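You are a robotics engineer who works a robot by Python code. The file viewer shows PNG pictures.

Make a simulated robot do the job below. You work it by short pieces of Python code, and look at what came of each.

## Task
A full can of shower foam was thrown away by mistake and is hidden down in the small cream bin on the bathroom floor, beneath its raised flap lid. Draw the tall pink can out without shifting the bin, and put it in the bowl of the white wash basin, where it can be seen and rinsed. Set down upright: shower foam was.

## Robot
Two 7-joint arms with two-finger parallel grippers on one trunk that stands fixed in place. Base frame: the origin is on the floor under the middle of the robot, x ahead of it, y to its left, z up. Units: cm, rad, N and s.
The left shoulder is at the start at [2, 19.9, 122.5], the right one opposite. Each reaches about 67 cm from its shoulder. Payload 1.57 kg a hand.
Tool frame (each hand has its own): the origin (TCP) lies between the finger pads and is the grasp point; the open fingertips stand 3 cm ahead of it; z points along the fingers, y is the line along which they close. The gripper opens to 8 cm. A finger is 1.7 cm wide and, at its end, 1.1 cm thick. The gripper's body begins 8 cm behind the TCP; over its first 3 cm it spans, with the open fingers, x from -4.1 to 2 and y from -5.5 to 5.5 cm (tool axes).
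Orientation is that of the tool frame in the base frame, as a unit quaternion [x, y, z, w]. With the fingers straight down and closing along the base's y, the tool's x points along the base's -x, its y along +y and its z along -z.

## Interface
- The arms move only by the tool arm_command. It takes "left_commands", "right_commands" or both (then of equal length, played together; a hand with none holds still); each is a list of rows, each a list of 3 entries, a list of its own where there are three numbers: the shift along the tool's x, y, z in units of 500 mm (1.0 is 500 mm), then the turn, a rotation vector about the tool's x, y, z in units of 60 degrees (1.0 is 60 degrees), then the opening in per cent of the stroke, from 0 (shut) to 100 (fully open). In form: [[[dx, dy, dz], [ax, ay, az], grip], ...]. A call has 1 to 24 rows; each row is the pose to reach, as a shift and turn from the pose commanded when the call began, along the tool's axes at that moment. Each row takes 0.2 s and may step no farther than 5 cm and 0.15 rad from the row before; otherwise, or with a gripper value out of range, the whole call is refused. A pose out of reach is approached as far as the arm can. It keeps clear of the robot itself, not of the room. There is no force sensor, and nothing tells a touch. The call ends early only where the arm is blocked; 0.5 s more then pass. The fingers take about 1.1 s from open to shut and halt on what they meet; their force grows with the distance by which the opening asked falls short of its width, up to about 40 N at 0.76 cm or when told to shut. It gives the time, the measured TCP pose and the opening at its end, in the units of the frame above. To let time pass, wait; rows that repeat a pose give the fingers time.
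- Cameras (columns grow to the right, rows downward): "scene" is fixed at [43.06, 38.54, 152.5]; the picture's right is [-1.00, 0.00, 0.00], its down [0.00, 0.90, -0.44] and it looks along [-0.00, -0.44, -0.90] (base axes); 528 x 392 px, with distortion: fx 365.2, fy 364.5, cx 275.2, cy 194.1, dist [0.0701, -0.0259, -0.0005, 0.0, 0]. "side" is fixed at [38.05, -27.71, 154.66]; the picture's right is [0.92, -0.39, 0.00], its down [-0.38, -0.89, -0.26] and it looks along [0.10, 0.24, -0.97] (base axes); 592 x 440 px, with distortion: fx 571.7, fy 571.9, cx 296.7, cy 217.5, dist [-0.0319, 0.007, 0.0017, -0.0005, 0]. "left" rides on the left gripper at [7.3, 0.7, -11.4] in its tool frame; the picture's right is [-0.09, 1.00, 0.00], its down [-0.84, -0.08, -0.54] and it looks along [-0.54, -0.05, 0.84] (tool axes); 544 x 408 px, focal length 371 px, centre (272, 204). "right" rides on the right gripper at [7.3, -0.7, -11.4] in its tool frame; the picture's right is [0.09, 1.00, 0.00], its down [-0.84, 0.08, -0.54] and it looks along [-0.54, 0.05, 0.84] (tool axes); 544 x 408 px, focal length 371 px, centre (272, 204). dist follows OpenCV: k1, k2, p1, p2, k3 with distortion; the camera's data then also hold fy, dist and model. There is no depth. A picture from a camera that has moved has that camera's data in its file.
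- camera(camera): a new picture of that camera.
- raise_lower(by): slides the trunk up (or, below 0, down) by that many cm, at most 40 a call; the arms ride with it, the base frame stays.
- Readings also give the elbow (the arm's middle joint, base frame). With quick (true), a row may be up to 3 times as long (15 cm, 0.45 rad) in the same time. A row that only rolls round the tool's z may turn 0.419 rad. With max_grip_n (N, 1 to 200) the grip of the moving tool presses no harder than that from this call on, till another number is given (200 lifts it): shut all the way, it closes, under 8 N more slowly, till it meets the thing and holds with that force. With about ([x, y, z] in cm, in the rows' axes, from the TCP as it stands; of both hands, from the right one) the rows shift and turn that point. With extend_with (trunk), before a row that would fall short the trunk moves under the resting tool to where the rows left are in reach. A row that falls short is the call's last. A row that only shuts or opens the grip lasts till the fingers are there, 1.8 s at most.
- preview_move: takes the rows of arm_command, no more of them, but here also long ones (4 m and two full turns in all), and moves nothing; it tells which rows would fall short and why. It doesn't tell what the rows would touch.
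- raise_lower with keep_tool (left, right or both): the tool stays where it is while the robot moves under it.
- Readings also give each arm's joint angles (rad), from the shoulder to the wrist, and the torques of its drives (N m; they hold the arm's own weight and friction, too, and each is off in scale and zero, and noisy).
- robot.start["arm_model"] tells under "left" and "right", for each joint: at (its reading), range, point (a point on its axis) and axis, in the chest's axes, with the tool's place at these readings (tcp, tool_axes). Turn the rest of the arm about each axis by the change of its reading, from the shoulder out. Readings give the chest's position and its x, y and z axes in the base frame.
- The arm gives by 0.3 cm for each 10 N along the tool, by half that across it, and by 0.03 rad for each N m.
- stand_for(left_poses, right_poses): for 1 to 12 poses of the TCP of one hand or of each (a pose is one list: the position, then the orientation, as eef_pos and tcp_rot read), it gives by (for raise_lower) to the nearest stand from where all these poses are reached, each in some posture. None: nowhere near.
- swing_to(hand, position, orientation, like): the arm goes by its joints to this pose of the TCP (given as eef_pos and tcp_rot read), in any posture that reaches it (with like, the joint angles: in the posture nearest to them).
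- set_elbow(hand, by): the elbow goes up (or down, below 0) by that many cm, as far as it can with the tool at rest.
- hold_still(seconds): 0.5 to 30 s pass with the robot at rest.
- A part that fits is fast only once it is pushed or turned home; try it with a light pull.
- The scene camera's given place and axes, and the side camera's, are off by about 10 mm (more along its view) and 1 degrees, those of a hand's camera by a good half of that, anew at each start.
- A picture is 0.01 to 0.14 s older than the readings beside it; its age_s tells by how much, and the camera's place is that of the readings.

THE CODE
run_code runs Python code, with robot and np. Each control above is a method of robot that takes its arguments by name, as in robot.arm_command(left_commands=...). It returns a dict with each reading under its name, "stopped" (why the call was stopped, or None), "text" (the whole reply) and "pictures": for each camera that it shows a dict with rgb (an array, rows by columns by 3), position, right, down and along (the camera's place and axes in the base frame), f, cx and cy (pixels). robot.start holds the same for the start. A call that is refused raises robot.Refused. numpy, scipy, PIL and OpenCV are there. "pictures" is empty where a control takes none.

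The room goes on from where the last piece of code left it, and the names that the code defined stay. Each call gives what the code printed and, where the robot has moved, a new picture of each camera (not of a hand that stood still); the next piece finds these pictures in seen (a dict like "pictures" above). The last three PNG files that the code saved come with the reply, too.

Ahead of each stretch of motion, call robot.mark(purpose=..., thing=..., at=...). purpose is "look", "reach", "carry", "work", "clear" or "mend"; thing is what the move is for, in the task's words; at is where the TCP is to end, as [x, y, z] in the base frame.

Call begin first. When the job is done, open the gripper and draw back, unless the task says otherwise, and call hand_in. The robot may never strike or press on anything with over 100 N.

Request:
begin()

```text
The code runs in /workdir/runs/start0.
t: 0.0
left_eef_pos: [40.6, 25.95, 101.06]
left_tcp_rot: [0.0, 1.0, 0.0, 0.0]
left_grip_width: 8.0
left_joint angles: [1.124, 0.668, -0.799, 1.351, 1.098, -1.93, 0.459]
left_joint torques: [7.6, 0.66, 3.82, 2.92, -0.1, 0.14, -0.18]
left_elbow: [20.71, 33.38, 115.6]
right_eef_pos: [34.25, -7.14, 105.78]
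right_tcp_rot: [0.0, 1.0, -0.001, 0.0]
right_grip_width: 8.0
right_joint angles: [1.421, 0.37, -1.196, 1.667, -1.686, 1.901, -1.892]
right_joint torques: [6.68, 0.25, 2.21, 2.26, 0.03, -0.1, 0.11]
right_elbow: [25.24, -26.32, 120.35]
trunk travel left (down, up): [-60.0, 64.0]
chest position: [0.09, -0.02, 122.53]
chest axes: [[1.0, 0.0, 0.0], [0.0, 1.0, 0.0], [0.0, 0.0, 1.0]]
at 0 s; pictures: scene, right, left, side
```

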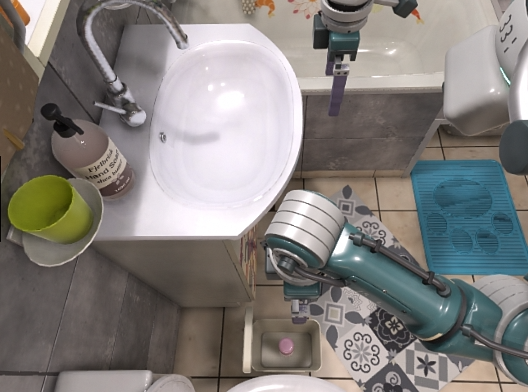

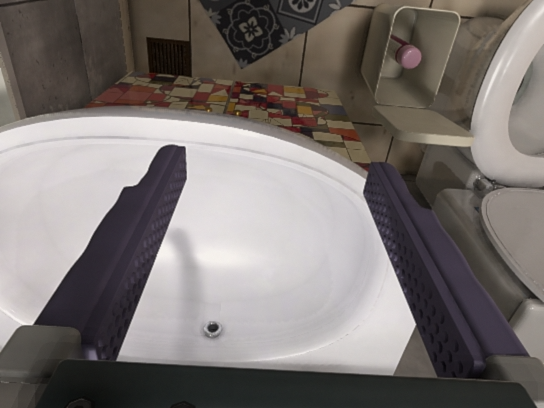

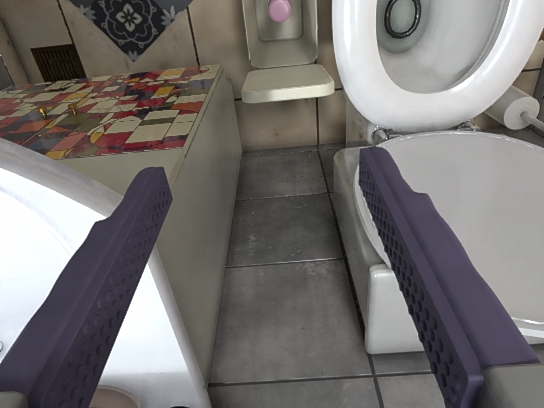

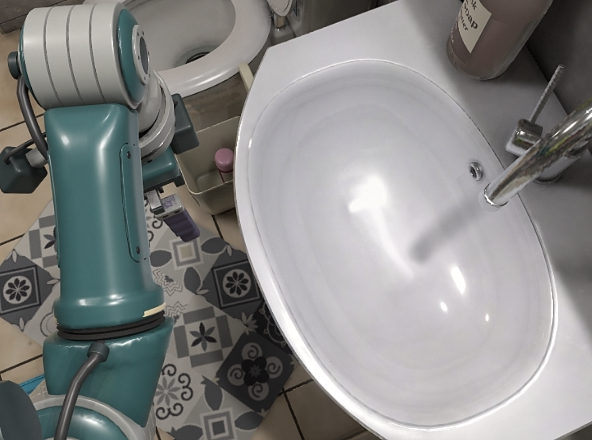

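```python
import numpy as np, cv2, json
from PIL import Image
S=robot.start
print(S.keys())
for k,p in S['pictures'].items():
    print(k,{a:(b if a!='rgb' else b.shape) for a,b in p.items()})
print(S['arm_model'])
print(S['text'])
def up(p,name,box=None,s=3):
    im=p['rgb'] if isinstance(p,dict) else p
    I=Image.fromarray(np.asarray(im).astype(np.uint8))
    if box: I=I.crop(box)
    I=I.resize((int(I.width*s),int(I.height*s)),Image.BICUBIC); I.save(name)
P0=S['pictures']
up(P0['scene'],'a.png',s=2.5)
up(P0['side'],'b.png',s=2.5)
up(P0['right'],'c.png',s=2.5)
```

```text
dict_keys(['stopped', 'text', 't', 'left_eef_pos', 'left_tcp_rot', 'left_grip_width', 'left_joint angles', 'left_joint torques', 'left_elbow', 'right_eef_pos', 'right_tcp_rot', 'right_grip_width', 'right_joint angles', 'right_joint torques', 'right_elbow', 'trunk travel left (down, up)', 'chest position', 'chest axes', 'pictures', 'arm_model'])
scene {'position': array([ 43.06,  38.54, 152.5 ]), 'right': array([-1.    ,  0.0032,  0.    ]), 'down': array([ 0.0029,  0.8961, -0.4439]), 'along': array([-0.0014, -0.4439, -0.8961]), 'f': 365.2, 'cx': 275.2, 'cy': 194.1, 'fy': 364.5, 'dist': array([ 0.0701, -0.0259, -0.0005,  0.    ,  0.    ]), 'model': 'radial', 'age_s': 0.034, 'rgb': (392, 528, 3)}
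right {'position': array([ 26.75,  -7.95, 117.24]), 'right': array([-0.0906,  0.9959, -0.0011]), 'down': array([0.8372, 0.0768, 0.5414]), 'along': array([ 0.5393,  0.0481, -0.8408]), 'f': 370.9, 'cx': 272.0, 'cy': 204.0, 'age_s': 0.049, 'rgb': (408, 544, 3)}
left {'position': array([ 33.57,  26.76, 112.64]), 'right': array([0.0931, 0.9957, 0.0012]), 'down': array([ 0.8367, -0.0789,  0.5419]), 'along': array([ 0.5397, -0.0495, -0.8405]), 'f': 370.9, 'cx': 272.0, 'cy': 204.0, 'age_s': 0.027, 'rgb': (408, 544, 3)}
side {'position': array([ 38.05, -27.71, 154.66]), 'right': array([ 0.9206, -0.3905,  0.    ]), 'down': array([-0.3771, -0.8888, -0.2606]), 'along': array([ 0.1018,  0.2399, -0.9655]), 'f': 571.7, 'cx': 296.7, 'cy': 217.5, 'fy': 571.9, 'dist': array([-0.0319,  0.007 ,  0.0017, -0.0005,  0.    ]), 'model': 'radial', 'age_s': 0.027, 'rgb': (440, 592, 3)}
{'left': {'at': [1.12347, 0.66881, -0.80023, 1.35123, 1.09851, -1.92999, 0.4585], 'range': [[-1.15192, 2.96706], [-0.40143, 2.56563], [-2.56563, 2.56563], [0.03491, 2.51327], [-2.86234, 2.86234], [-2.00713, 2.00713], [-3.00197, 3.00197]], 'point': [[2.0, 13.78, 0.0], [2.0, 19.89, 0.0], [7.08, 24.34, -2.44], [20.76, 33.25, -6.98], [28.1, 32.23, -5.61], [40.71, 26.01, -0.34], [40.71, 26.01, -5.84]], 'axis': [[0.0, -1.0, 0.0], [0.4326, 0.0, 0.9016], [-0.7073, -0.62, 0.3394], [0.079, -0.5465, -0.8337], [-0.8397, 0.4143, -0.3512], [-0.4426, -0.8967, 0.0003], [0.0004, 0.0001, 1.0]], 'slides': [False, False, False, False, False, False, False], 'tcp': [40.7, 26.01, -21.34], 'tool_axes': [[-1.0, -0.0001, 0.0004], [-0.0001, 1.0, -0.0001], [-0.0004, -0.0001, -1.0]]}, 'right': {'at': [1.42087, 0.37071, -1.19607, 1.66644, -1.68599, 1.90014, -1.89124], 'range': [[-1.15192, 2.96706], [-0.40143, 2.56563], [-2.56563, 2.56563], [0.03491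, 2.51327], [-2.86234, 2.86234], [-2.00713, 2.00713], [-3.00197, 3.00197]], 'point': [[2.0, -13.78, 0.0], [2.0, -19.89, 0.0], [8.61, -22.49, -1.0], [25.06, -26.29, -2.51], [29.67, -20.67, -0.51], [34.15, -7.19, 4.34], [34.15, -7.19, -1.16]], 'axis': [[0.0, -1.0, 0.0], [-0.1494, 0.0, -0.9888], [0.9216, -0.3623, -0.1392], [0.0079, -0.3411, 0.94], [0.2982, 0.8981, 0.3234], [-0.9491, 0.3151, 0.0], [0.0, 0.0, -1.0]], 'slides': [False, False, False, False, False, False, False], 'tcp': [34.15, -7.19, -16.66], 'tool_axes': [[-1.0, 0.0001, 0.0], [0.0001, 1.0, 0.0], [0.0, 0.0, -1.0]]}}
t: 0.0
left_eef_pos: [40.6, 25.95, 101.06]
left_tcp_rot: [0.0, 1.0, 0.0, 0.0]
left_grip_width: 8.0
left_joint angles: [1.124, 0.668, -0.799, 1.351, 1.098, -1.93, 0.459]
left_joint torques: [7.6, 0.66, 3.82, 2.92, -0.1, 0.14, -0.18]
left_elbow: [20.71, 33.38, 115.6]
right_eef_pos: [34.25, -7.14, 105.78]
right_tcp_rot: [0.0, 1.0, -0.001, 0.0]
right_grip_width: 8.0
right_joint angles: [1.421, 0.37, -1.196, 1.667, -1.686, 1.901, -1.892]
right_joint torques: [6.68, 0.25, 2.21, 2.26, 0.03, -0.1, 0.11]
right_elbow: [25.24, -26.32, 120.35]
trunk travel left (down, up): [-60.0, 64.0]
chest position: [0.09, -0.02, 122.53]
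chest axes: [[1.0, 0.0, 0.0], [0.0, 1.0, 0.0], [0.0, 0.0, 1.0]]
at 0 s; pictures: a.png, b.png, c.png
```

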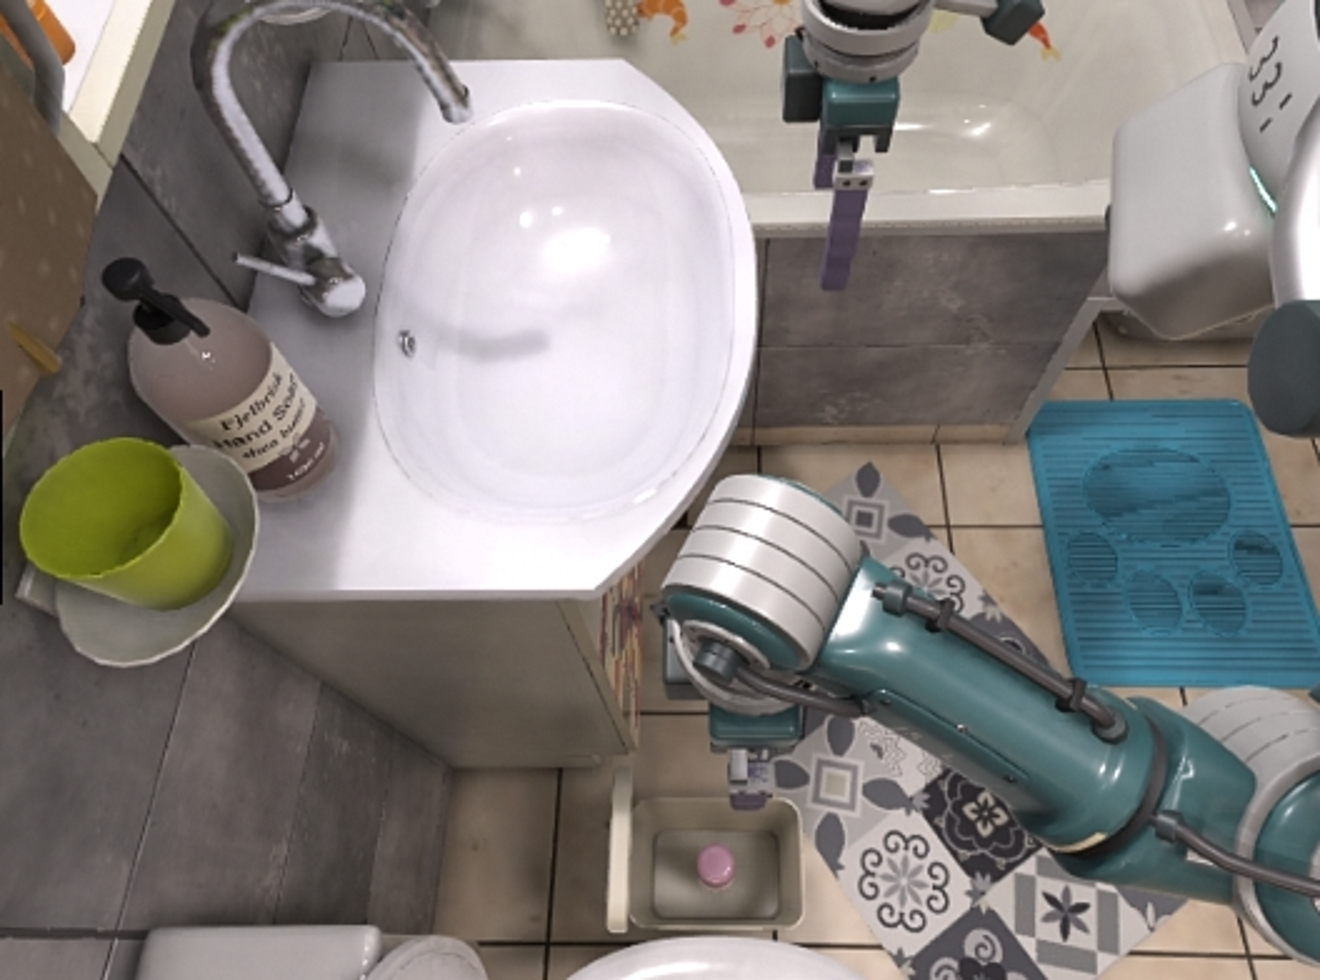

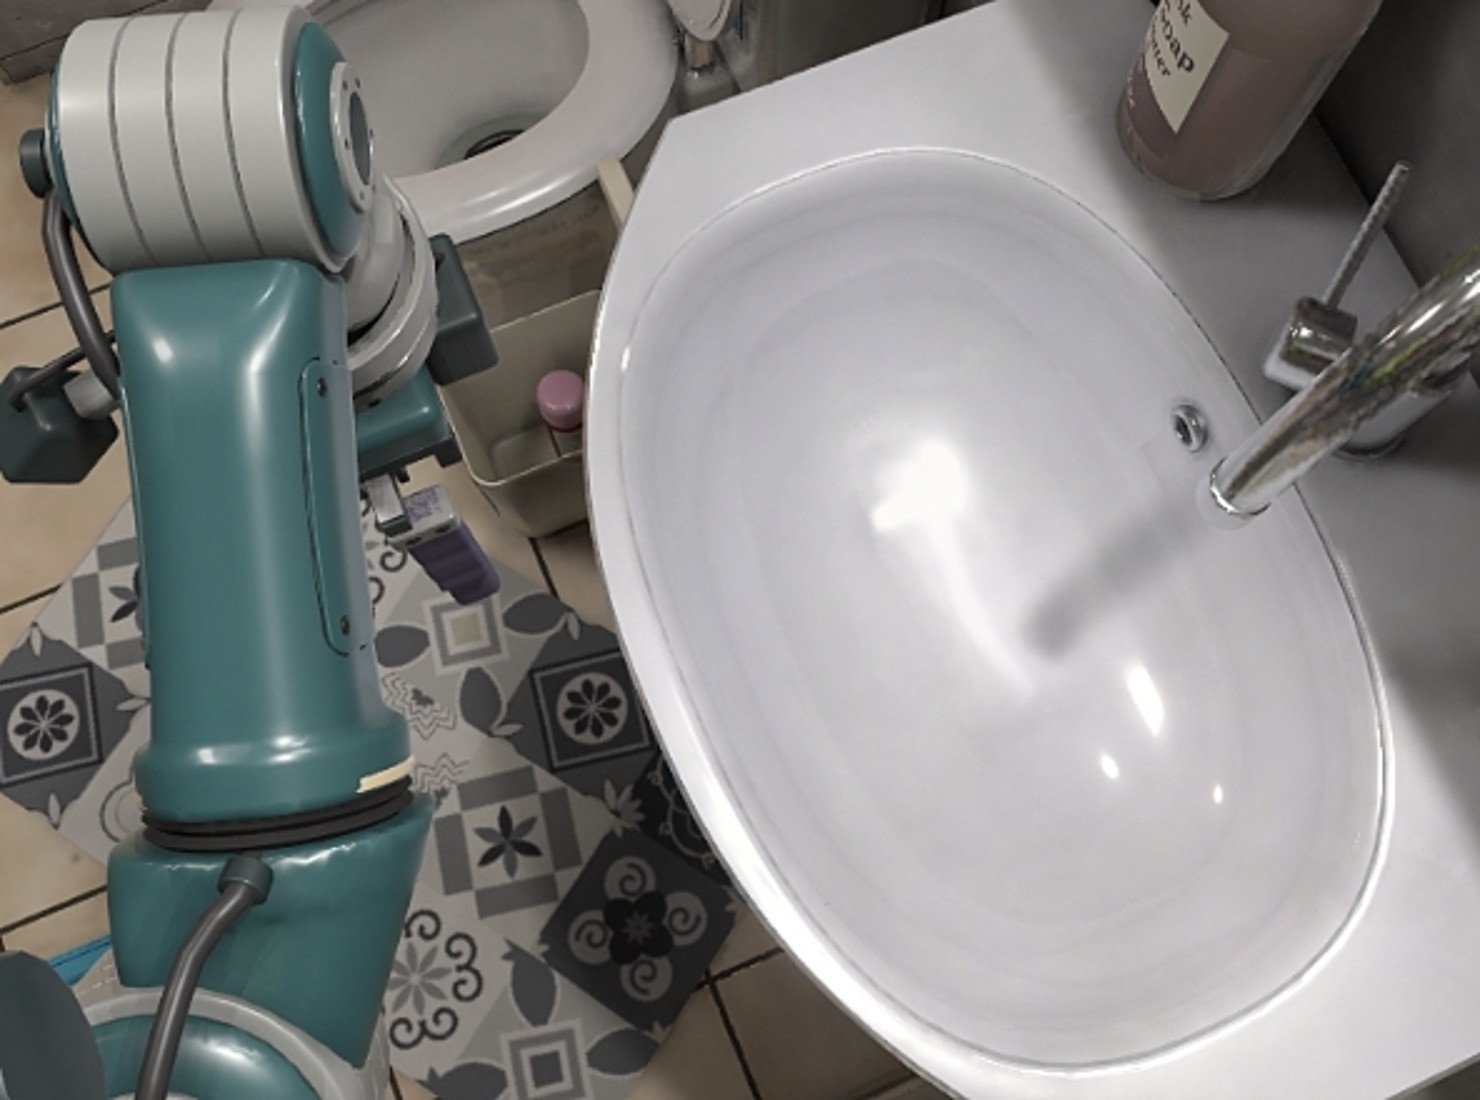

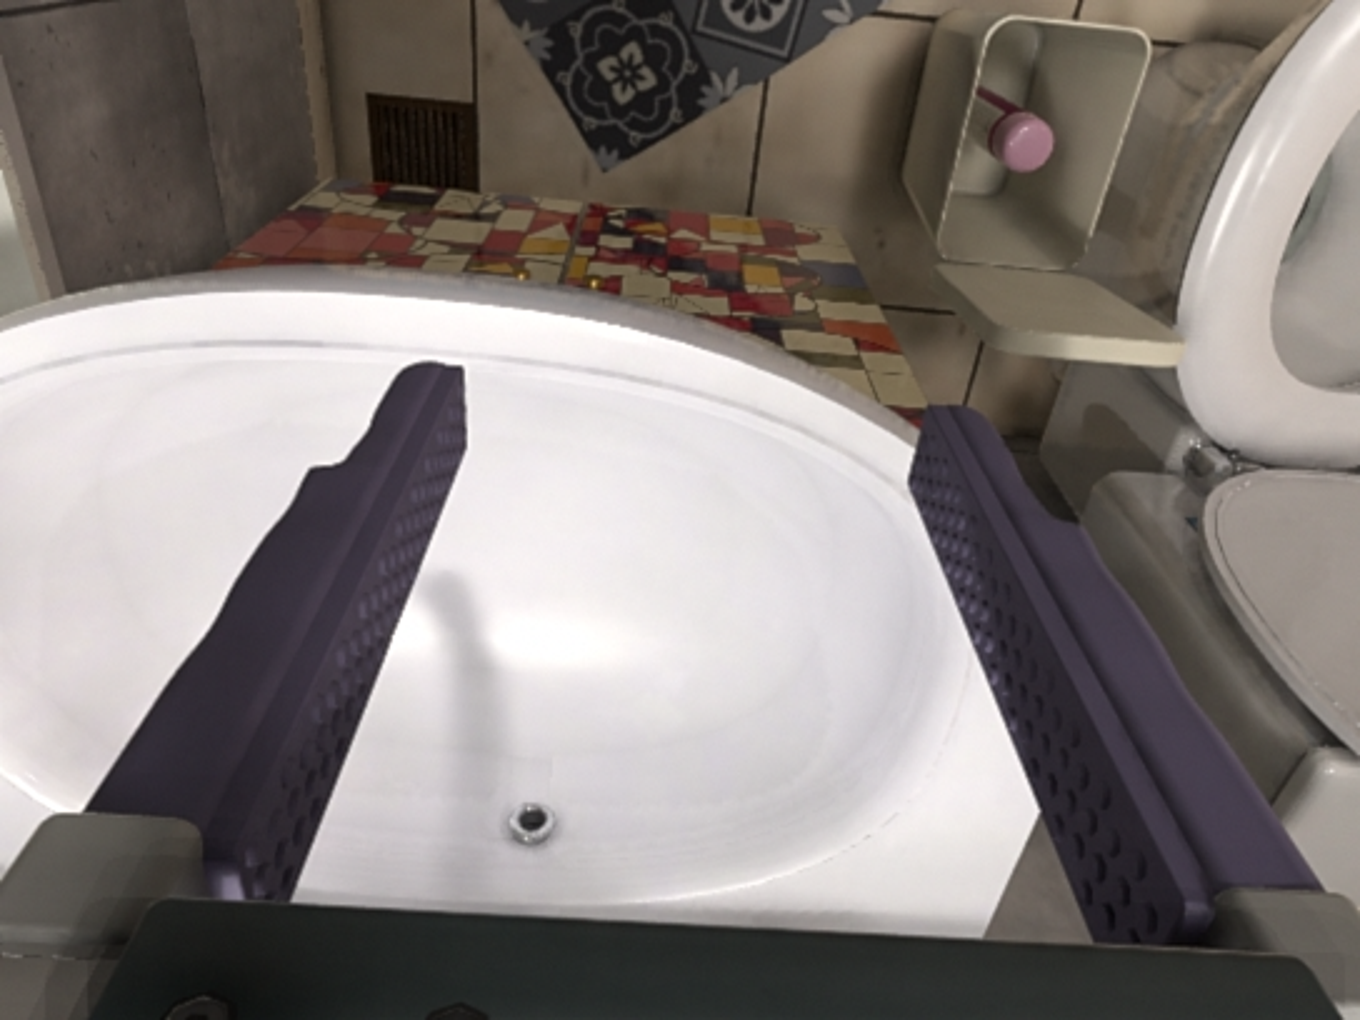

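```python
def ray(p,u,v):
    fy=p.get('fy',p['f'])
    if p.get('dist') is not None:
        K=np.array([[p['f'],0,p['cx']],[0,fy,p['cy']],[0,0,1]],float)
        x,y=cv2.undistortPoints(np.array([[[u,v]]],float),K,np.array(p['dist'],float))[0,0]
    else:
        x=(u-p['cx'])/p['f']; y=(v-p['cy'])/fy
    d=x*np.array(p['right'])+y*np.array(p['down'])+np.array(p['along'])
    return np.array(p['position'],float), d/np.linalg.norm(d)
def proj(p,X):
    X=np.atleast_2d(np.array(X,float))-p['position']
    c=np.stack([X@p['right'],X@p['down'],X@p['along']],1)
    fy=p.get('fy',p['f'])
    K=np.array([[p['f'],0,p['cx']],[0,fy,p['cy']],[0,0,1]],float)
    d=np.array(p['dist'],float) if p.get('dist') is not None else np.zeros(5)
    return cv2.projectPoints(c,np.zeros(3),np.zeros(3),K,d)[0][:,0]
def tri(obs):
    A=np.zeros((3,3));b=np.zeros(3);R=[]
    for p,u,v in obs:
        o,d=ray(p,u,v);M=np.eye(3)-np.outer(d,d);A+=M;b+=M@o;R.append((o,M))
    X=np.linalg.solve(A,b)
    return X.round(2),[round(float(np.linalg.norm(M@(X-o))),2) for o,M in R]
def onz(p,u,v,z):
    o,d=ray(p,u,v);return (o+d*(z-o[2])/d[2]).round(2)
from PIL import ImageDraw
def crop(p,box,s,grid=10,pts=None,gamma=1.0):
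    a=np.asarray(p['rgb']).astype(float)/255
    I=Image.fromarray((a**gamma*255).astype(np.uint8)).crop(box)
    I=I.resize((int(I.width*s),int(I.height*s)),Image.BICUBIC)
    D=ImageDraw.Draw(I)
    if grid:
        for u in range((box[0]//grid+1)*grid,box[2],grid):
            x=(u+.5-box[0])*s;D.line([x,0,x,6],fill='yellow');D.text((x+2,6),str(u),fill='yellow')
        for v in range((box[1]//grid+1)*grid,box[3],grid):
            y=(v+.5-box[1])*s;D.line([0,y,6,y],fill='yellow');D.text((8,y-5),str(v),fill='yellow')
    if pts is not None:
        for u,v in pts:
            x=(u+.5-box[0])*s;y=(v+.5-box[1])*s
            D.ellipse([x-2,y-2,x+2,y+2],outline='red')
    return I
crop(P0['scene'],(230,290,350,392),10).save('a.png')
crop(P0['left'],(220,0,360,110),9).save('b.png')
crop(P0['right'],(350,0,490,160),8).save('c.png')
print(tri([(P0['scene'],286,345.3),(P0['side'],224,154),(P0['right'],409,56.5),(P0['left'],280,11)]))
```

```text
(array([41.58, 28.19, 19.96]), [2.37, 0.29, 1.27, 0.84])
at 0 s; pictures: a.png, b.png, c.png
```

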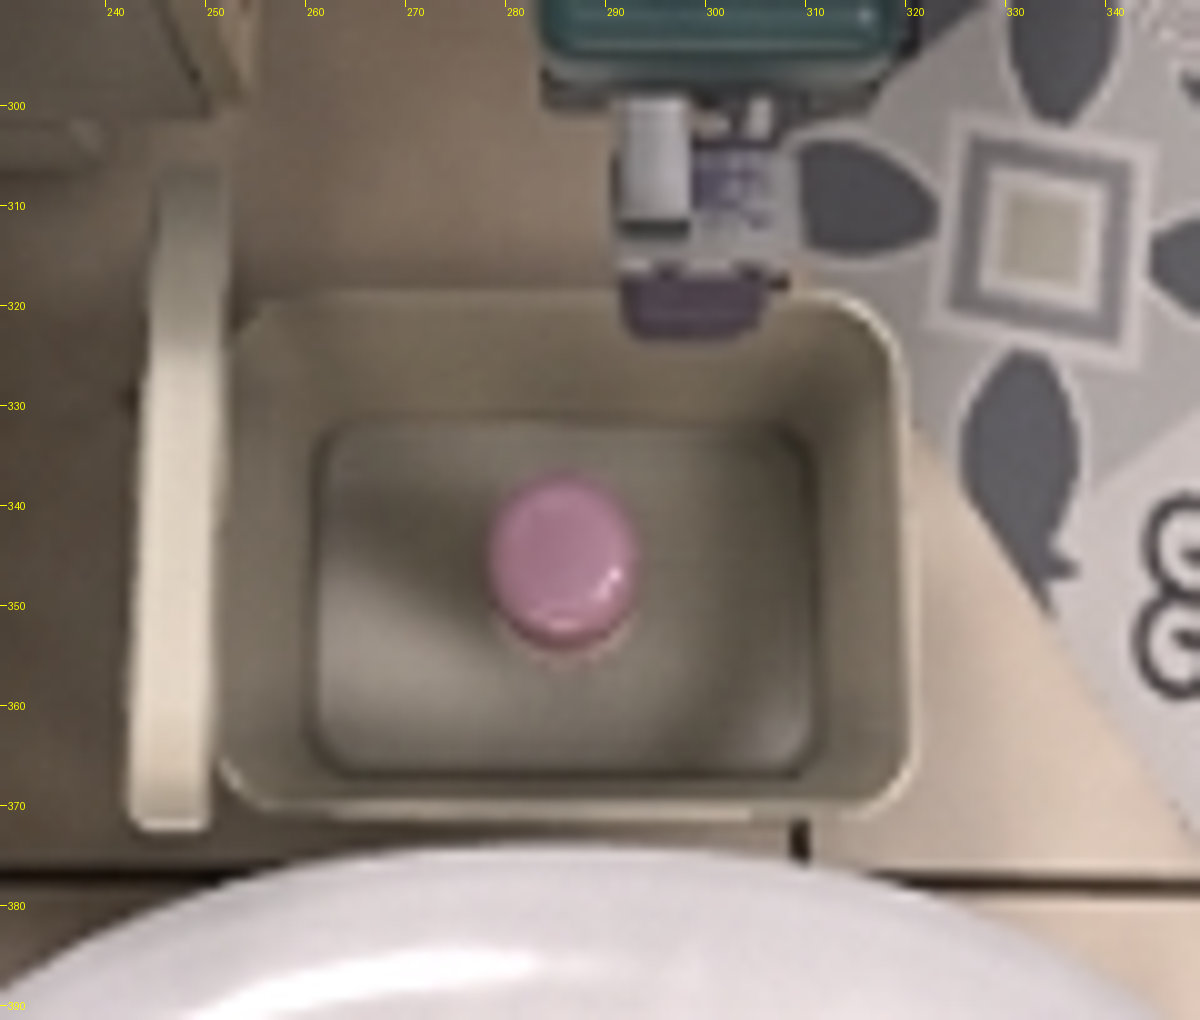

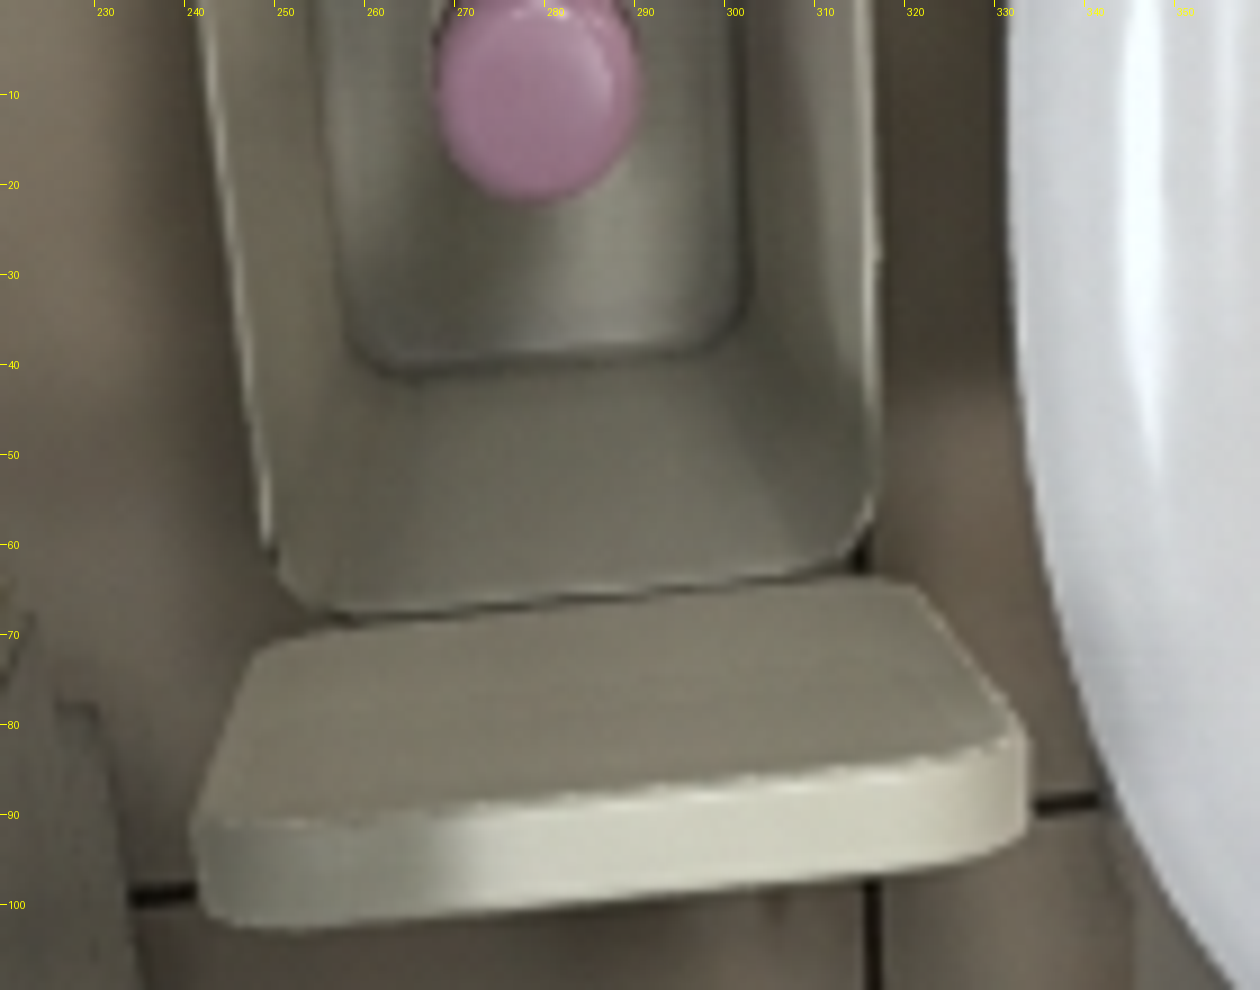

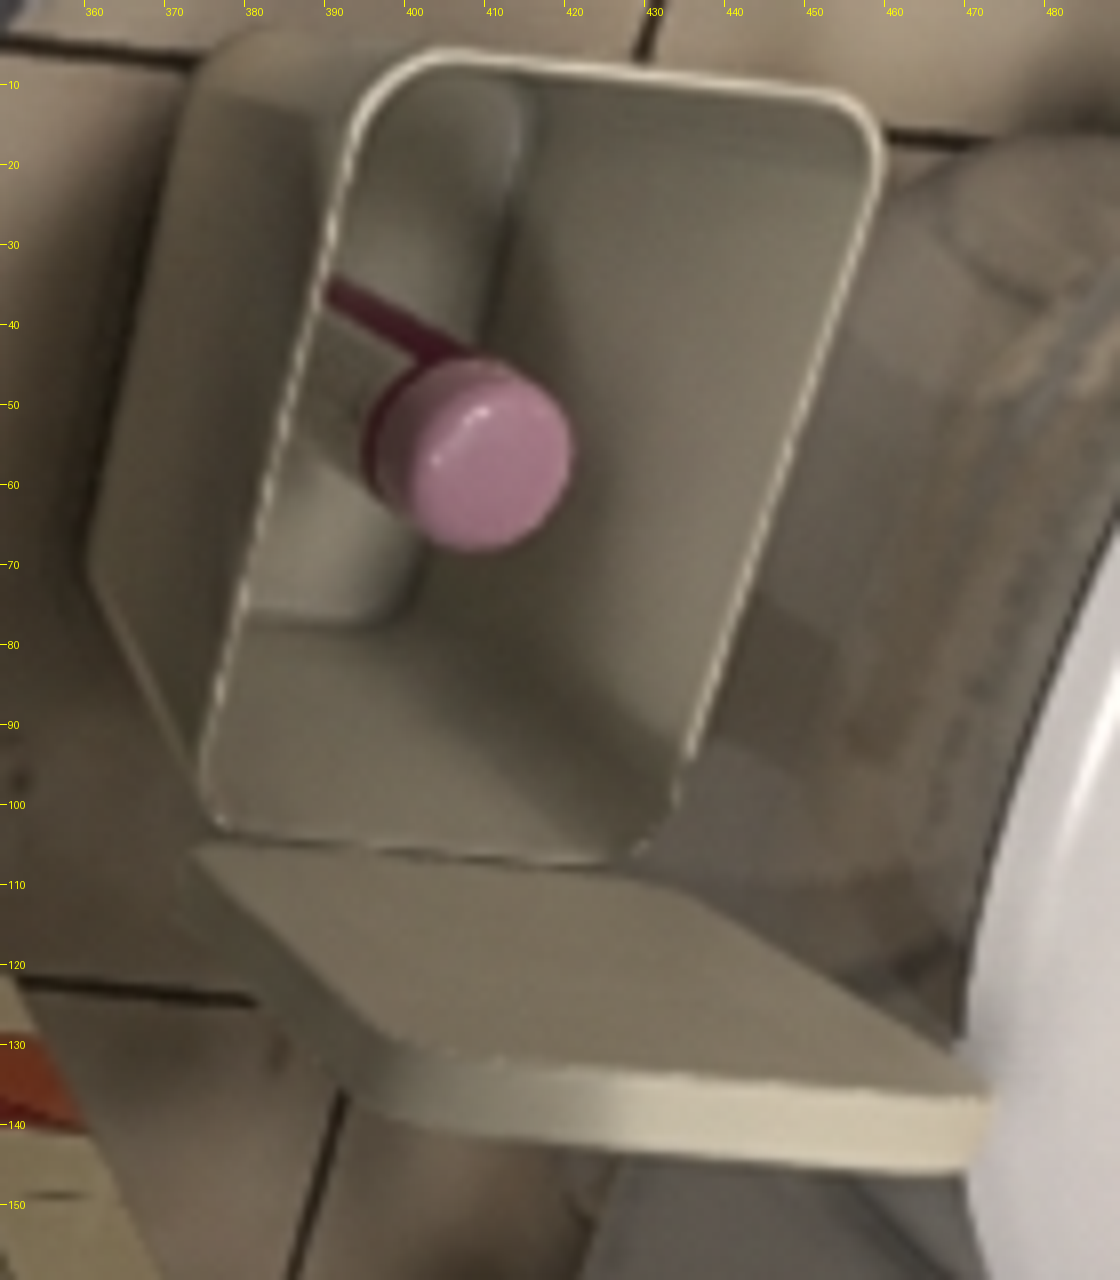

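```python
crop(P0['side'],(160,40,290,230),7,gamma=0.7).save('a.png')
crop(P0['left'],(0,0,544,408),2.7,grid=20,gamma=0.8).save('b.png')
crop(P0['right'],(370,20,440,90),15,gamma=0.6).save('c.png')
```

```text
at 0 s; pictures: a.png, b.png, c.png
```

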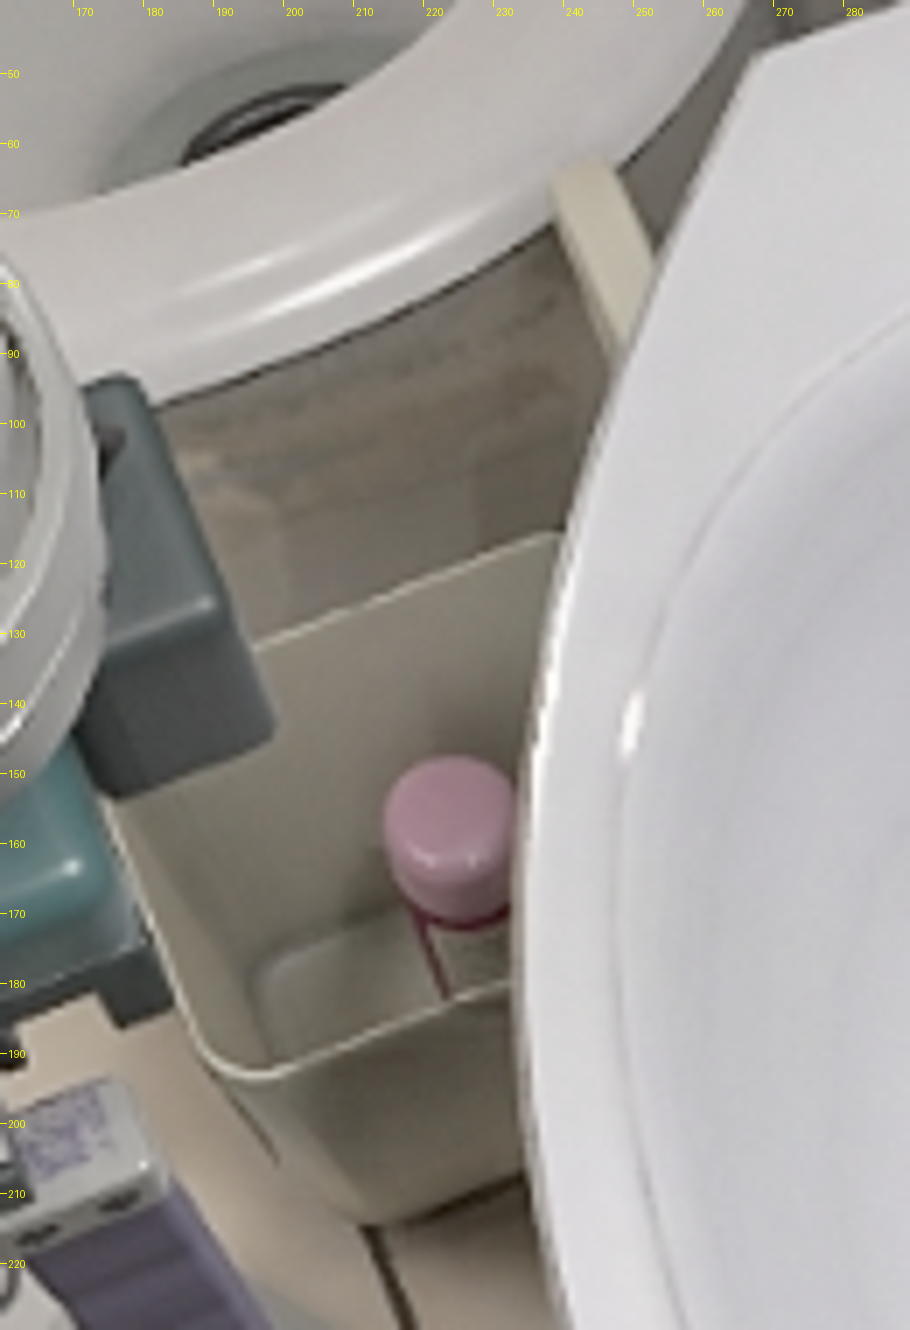

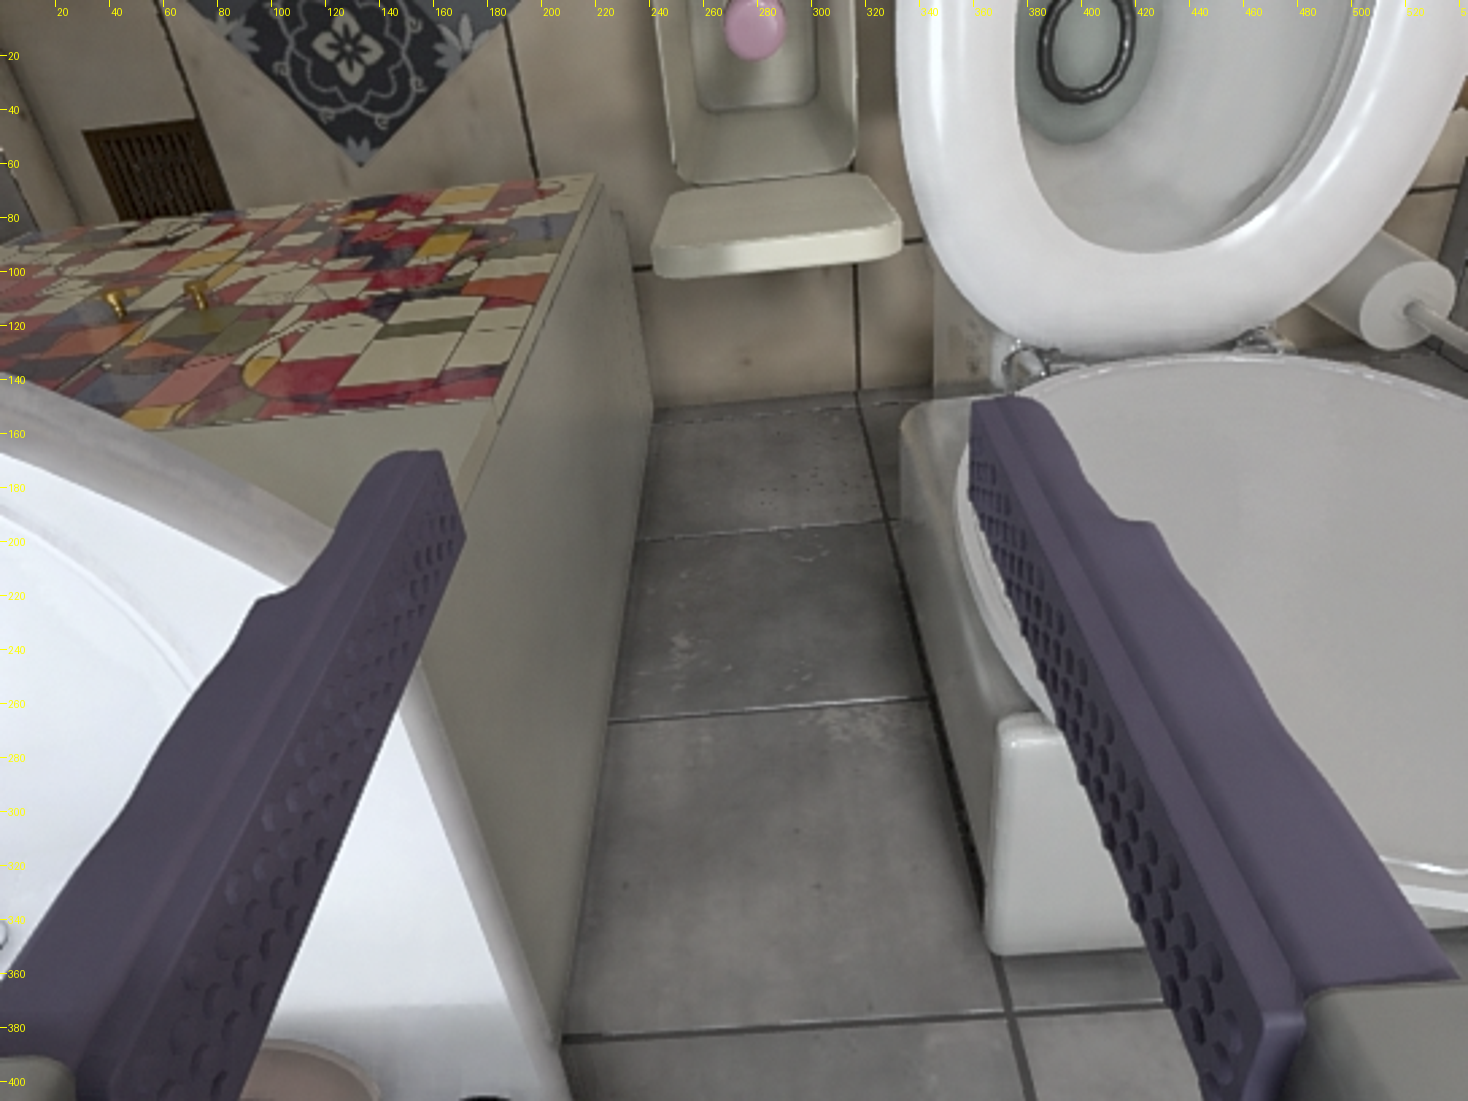

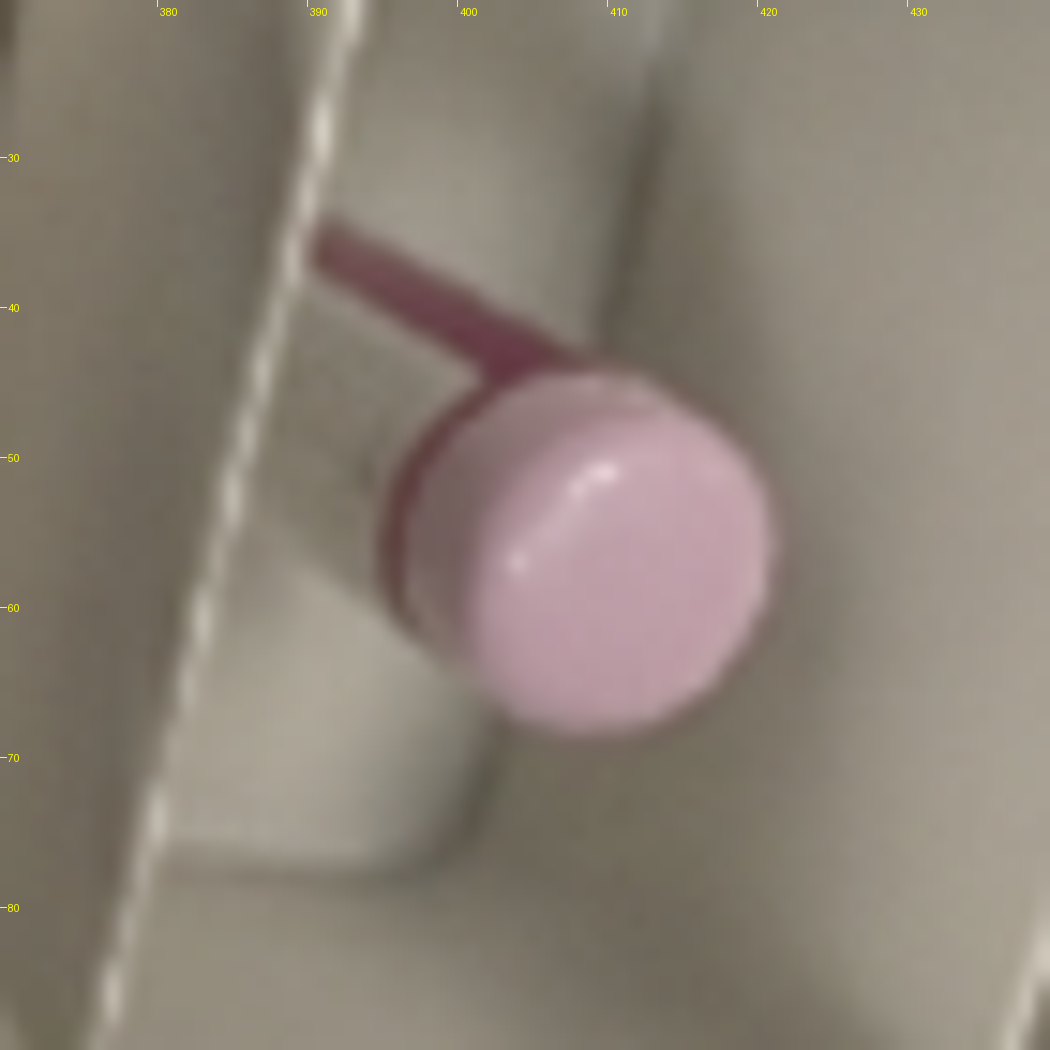

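```python
def rect(p,z=0,xr=(-10,90),yr=(-50,70),s=6):
    xs=np.arange(xr[1],xr[0],-1/s); ys=np.arange(yr[1],yr[0],-1/s)
    X,Y=np.meshgrid(xs,ys,indexing='ij')
    Pn=np.stack([X.ravel(),Y.ravel(),np.full(X.size,z)],1)
    Q=Pn-p['position']; c=np.stack([Q@p['right'],Q@p['down'],Q@p['along']],1)
    x=c[:,0]/c[:,2];y=c[:,1]/c[:,2]
    if p.get('dist') is not None:
        k1,k2,p1,p2,k3=p['dist'];r2=x*x+y*y;g=1+k1*r2+k2*r2**2+k3*r2**3
        x,y=x*g+2*p1*x*y+p2*(r2+2*x*x),y*g+p1*(r2+2*y*y)+2*p2*x*y
    u=x*p['f']+p['cx'];v=y*p.get('fy',p['f'])+p['cy']
    u[c[:,2]<=0]=-10
    return cv2.remap(np.asarray(p['rgb']).astype(np.uint8),u.reshape(X.shape).astype(np.float32),v.reshape(X.shape).astype(np.float32),cv2.INTER_CUBIC)
ims=[rect(P0[k]) for k in ['scene','side','left','right']]
Image.fromarray(np.vstack([np.hstack(ims[:2]),np.hstack(ims[2:])])).save('a.png')
crop(P0['scene'],(0,0,528,392),2.8,grid=20).save('b.png')
```

```text
at 0 s; pictures: a.png, b.png
```

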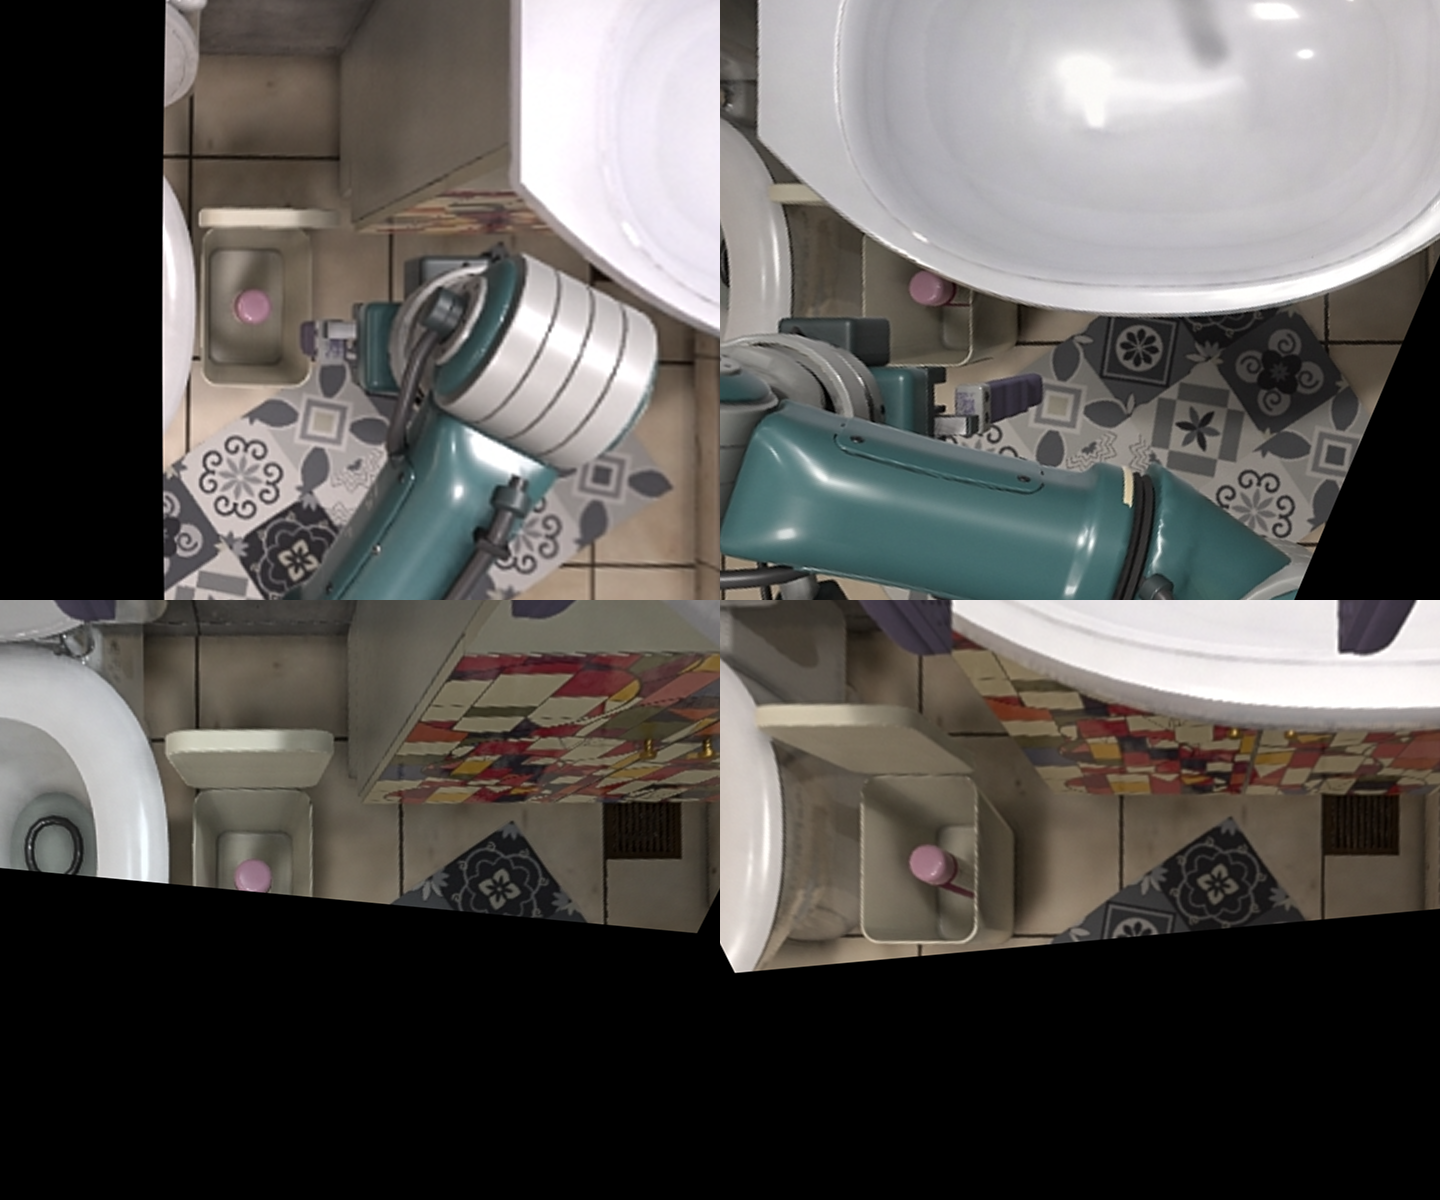

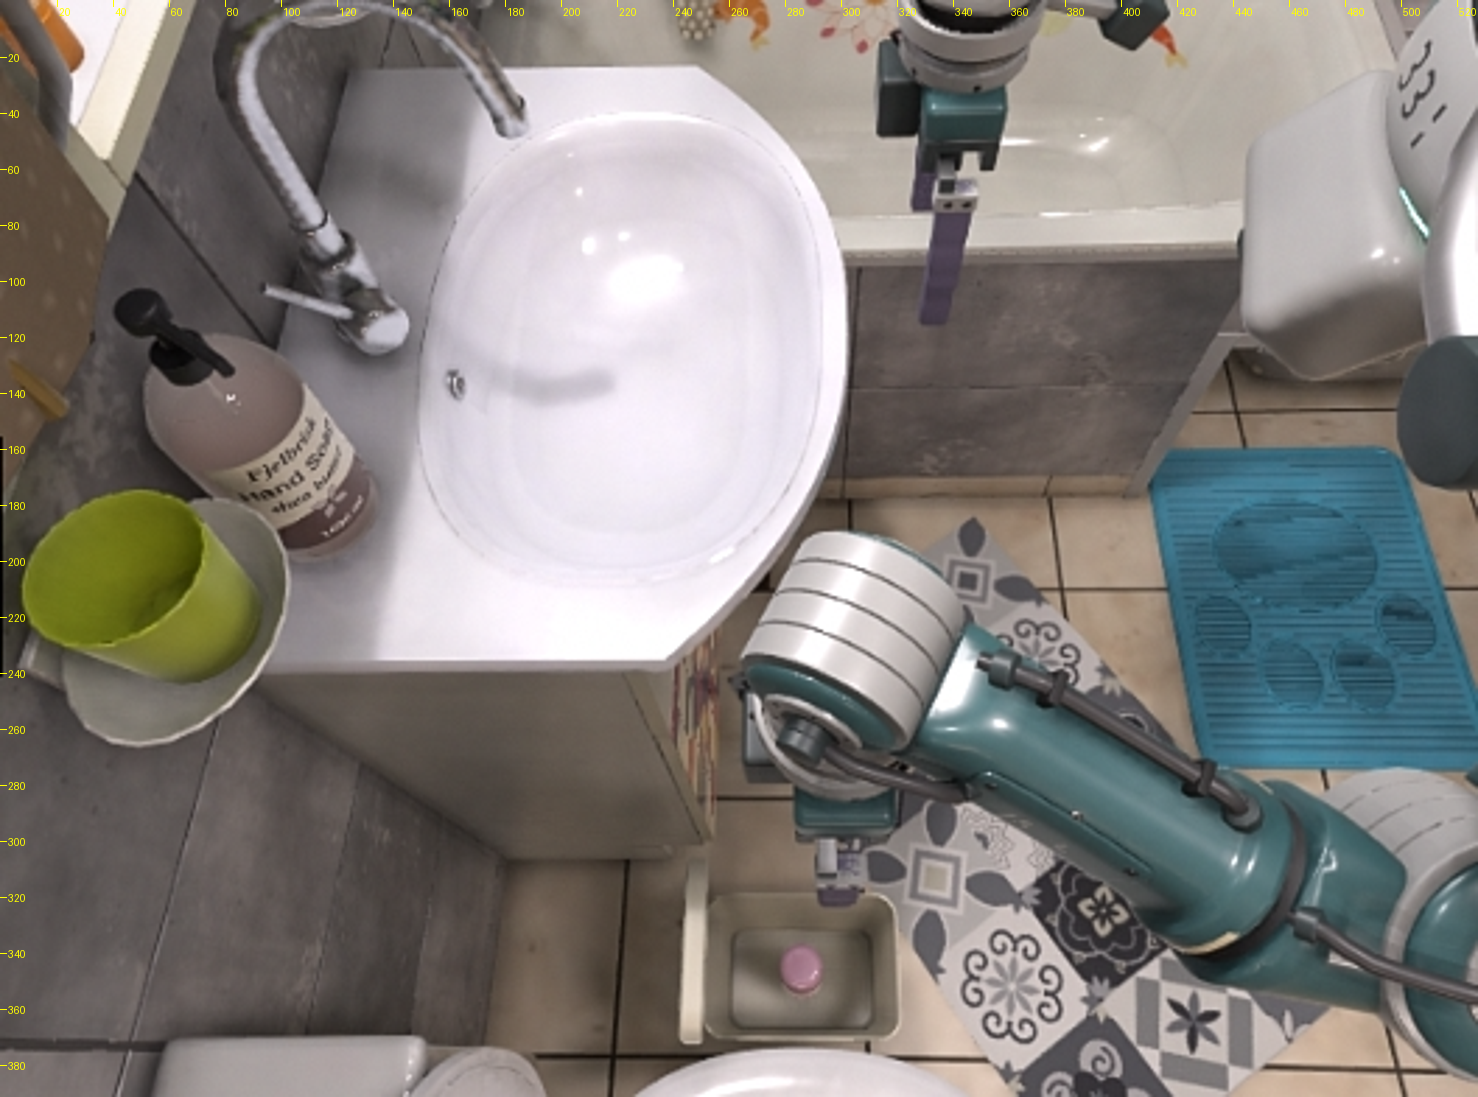

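```python
def sheet(items,name,w=40,s=9,cols=4,gamma=0.8):
    tiles=[]
    for p,u,v,lab in items:
        u0=int(round(u))-w//2;v0=int(round(v))-w//2
        I=crop(p,(u0,v0,u0+w,v0+w),s,grid=10,pts=[(u,v)],gamma=gamma)
        ImageDraw.Draw(I).text((30,w*s-14),f'{lab} ({u:.1f},{v:.1f})',fill='cyan')
        tiles.append(np.array(I))
    while len(tiles)%cols: tiles.append(np.zeros_like(tiles[0]))
    Image.fromarray(np.vstack([np.hstack(tiles[i:i+cols]) for i in range(0,len(tiles),cols)])).save(name)
sc,sd,L0,R0=[P0[k] for k in ['scene','side','left','right']]
sheet([(sc,217.7,377,'sc cross'),(L0,316.3,90.5,'L cross'),(sc,334,313,'sc sq'),(sd,185,250,'sd sq'),
(L0,133,61,'L matc'),(R0,242,69,'R matc'),(L0,130,19,'L fl'),(R0,250,28.5,'R fl'),
(sd,236,287,'sd fl2'),(R0,300,2,'R fl2'),(sc,238,235.5,'sc bc'),(sd,268,48,'sd bc')],'a.png')
sheet([(sc,162.5,137,'sc ov'),(sd,475,171,'sd ov'),(R0,212.5,329,'R ov'),(L0,1,345,'L ov'),
(L0,31,48,'L grate'),(R0,146,37,'R grate'),(L0,72,43,'L grate2'),(R0,190,41,'R grate2'),
(sc,394,324,'sc blk'),(sd,17,290,'sd fl3'),(sc,361.5,351,'sc wh'),(sc,369.5,230,'sc wh2')],'b.png')
crop(sd,(0,200,380,440),4,grid=20,gamma=0.8).save('c.png')
```

```text
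at 0 s; pictures: a.png, b.png, c.png
```

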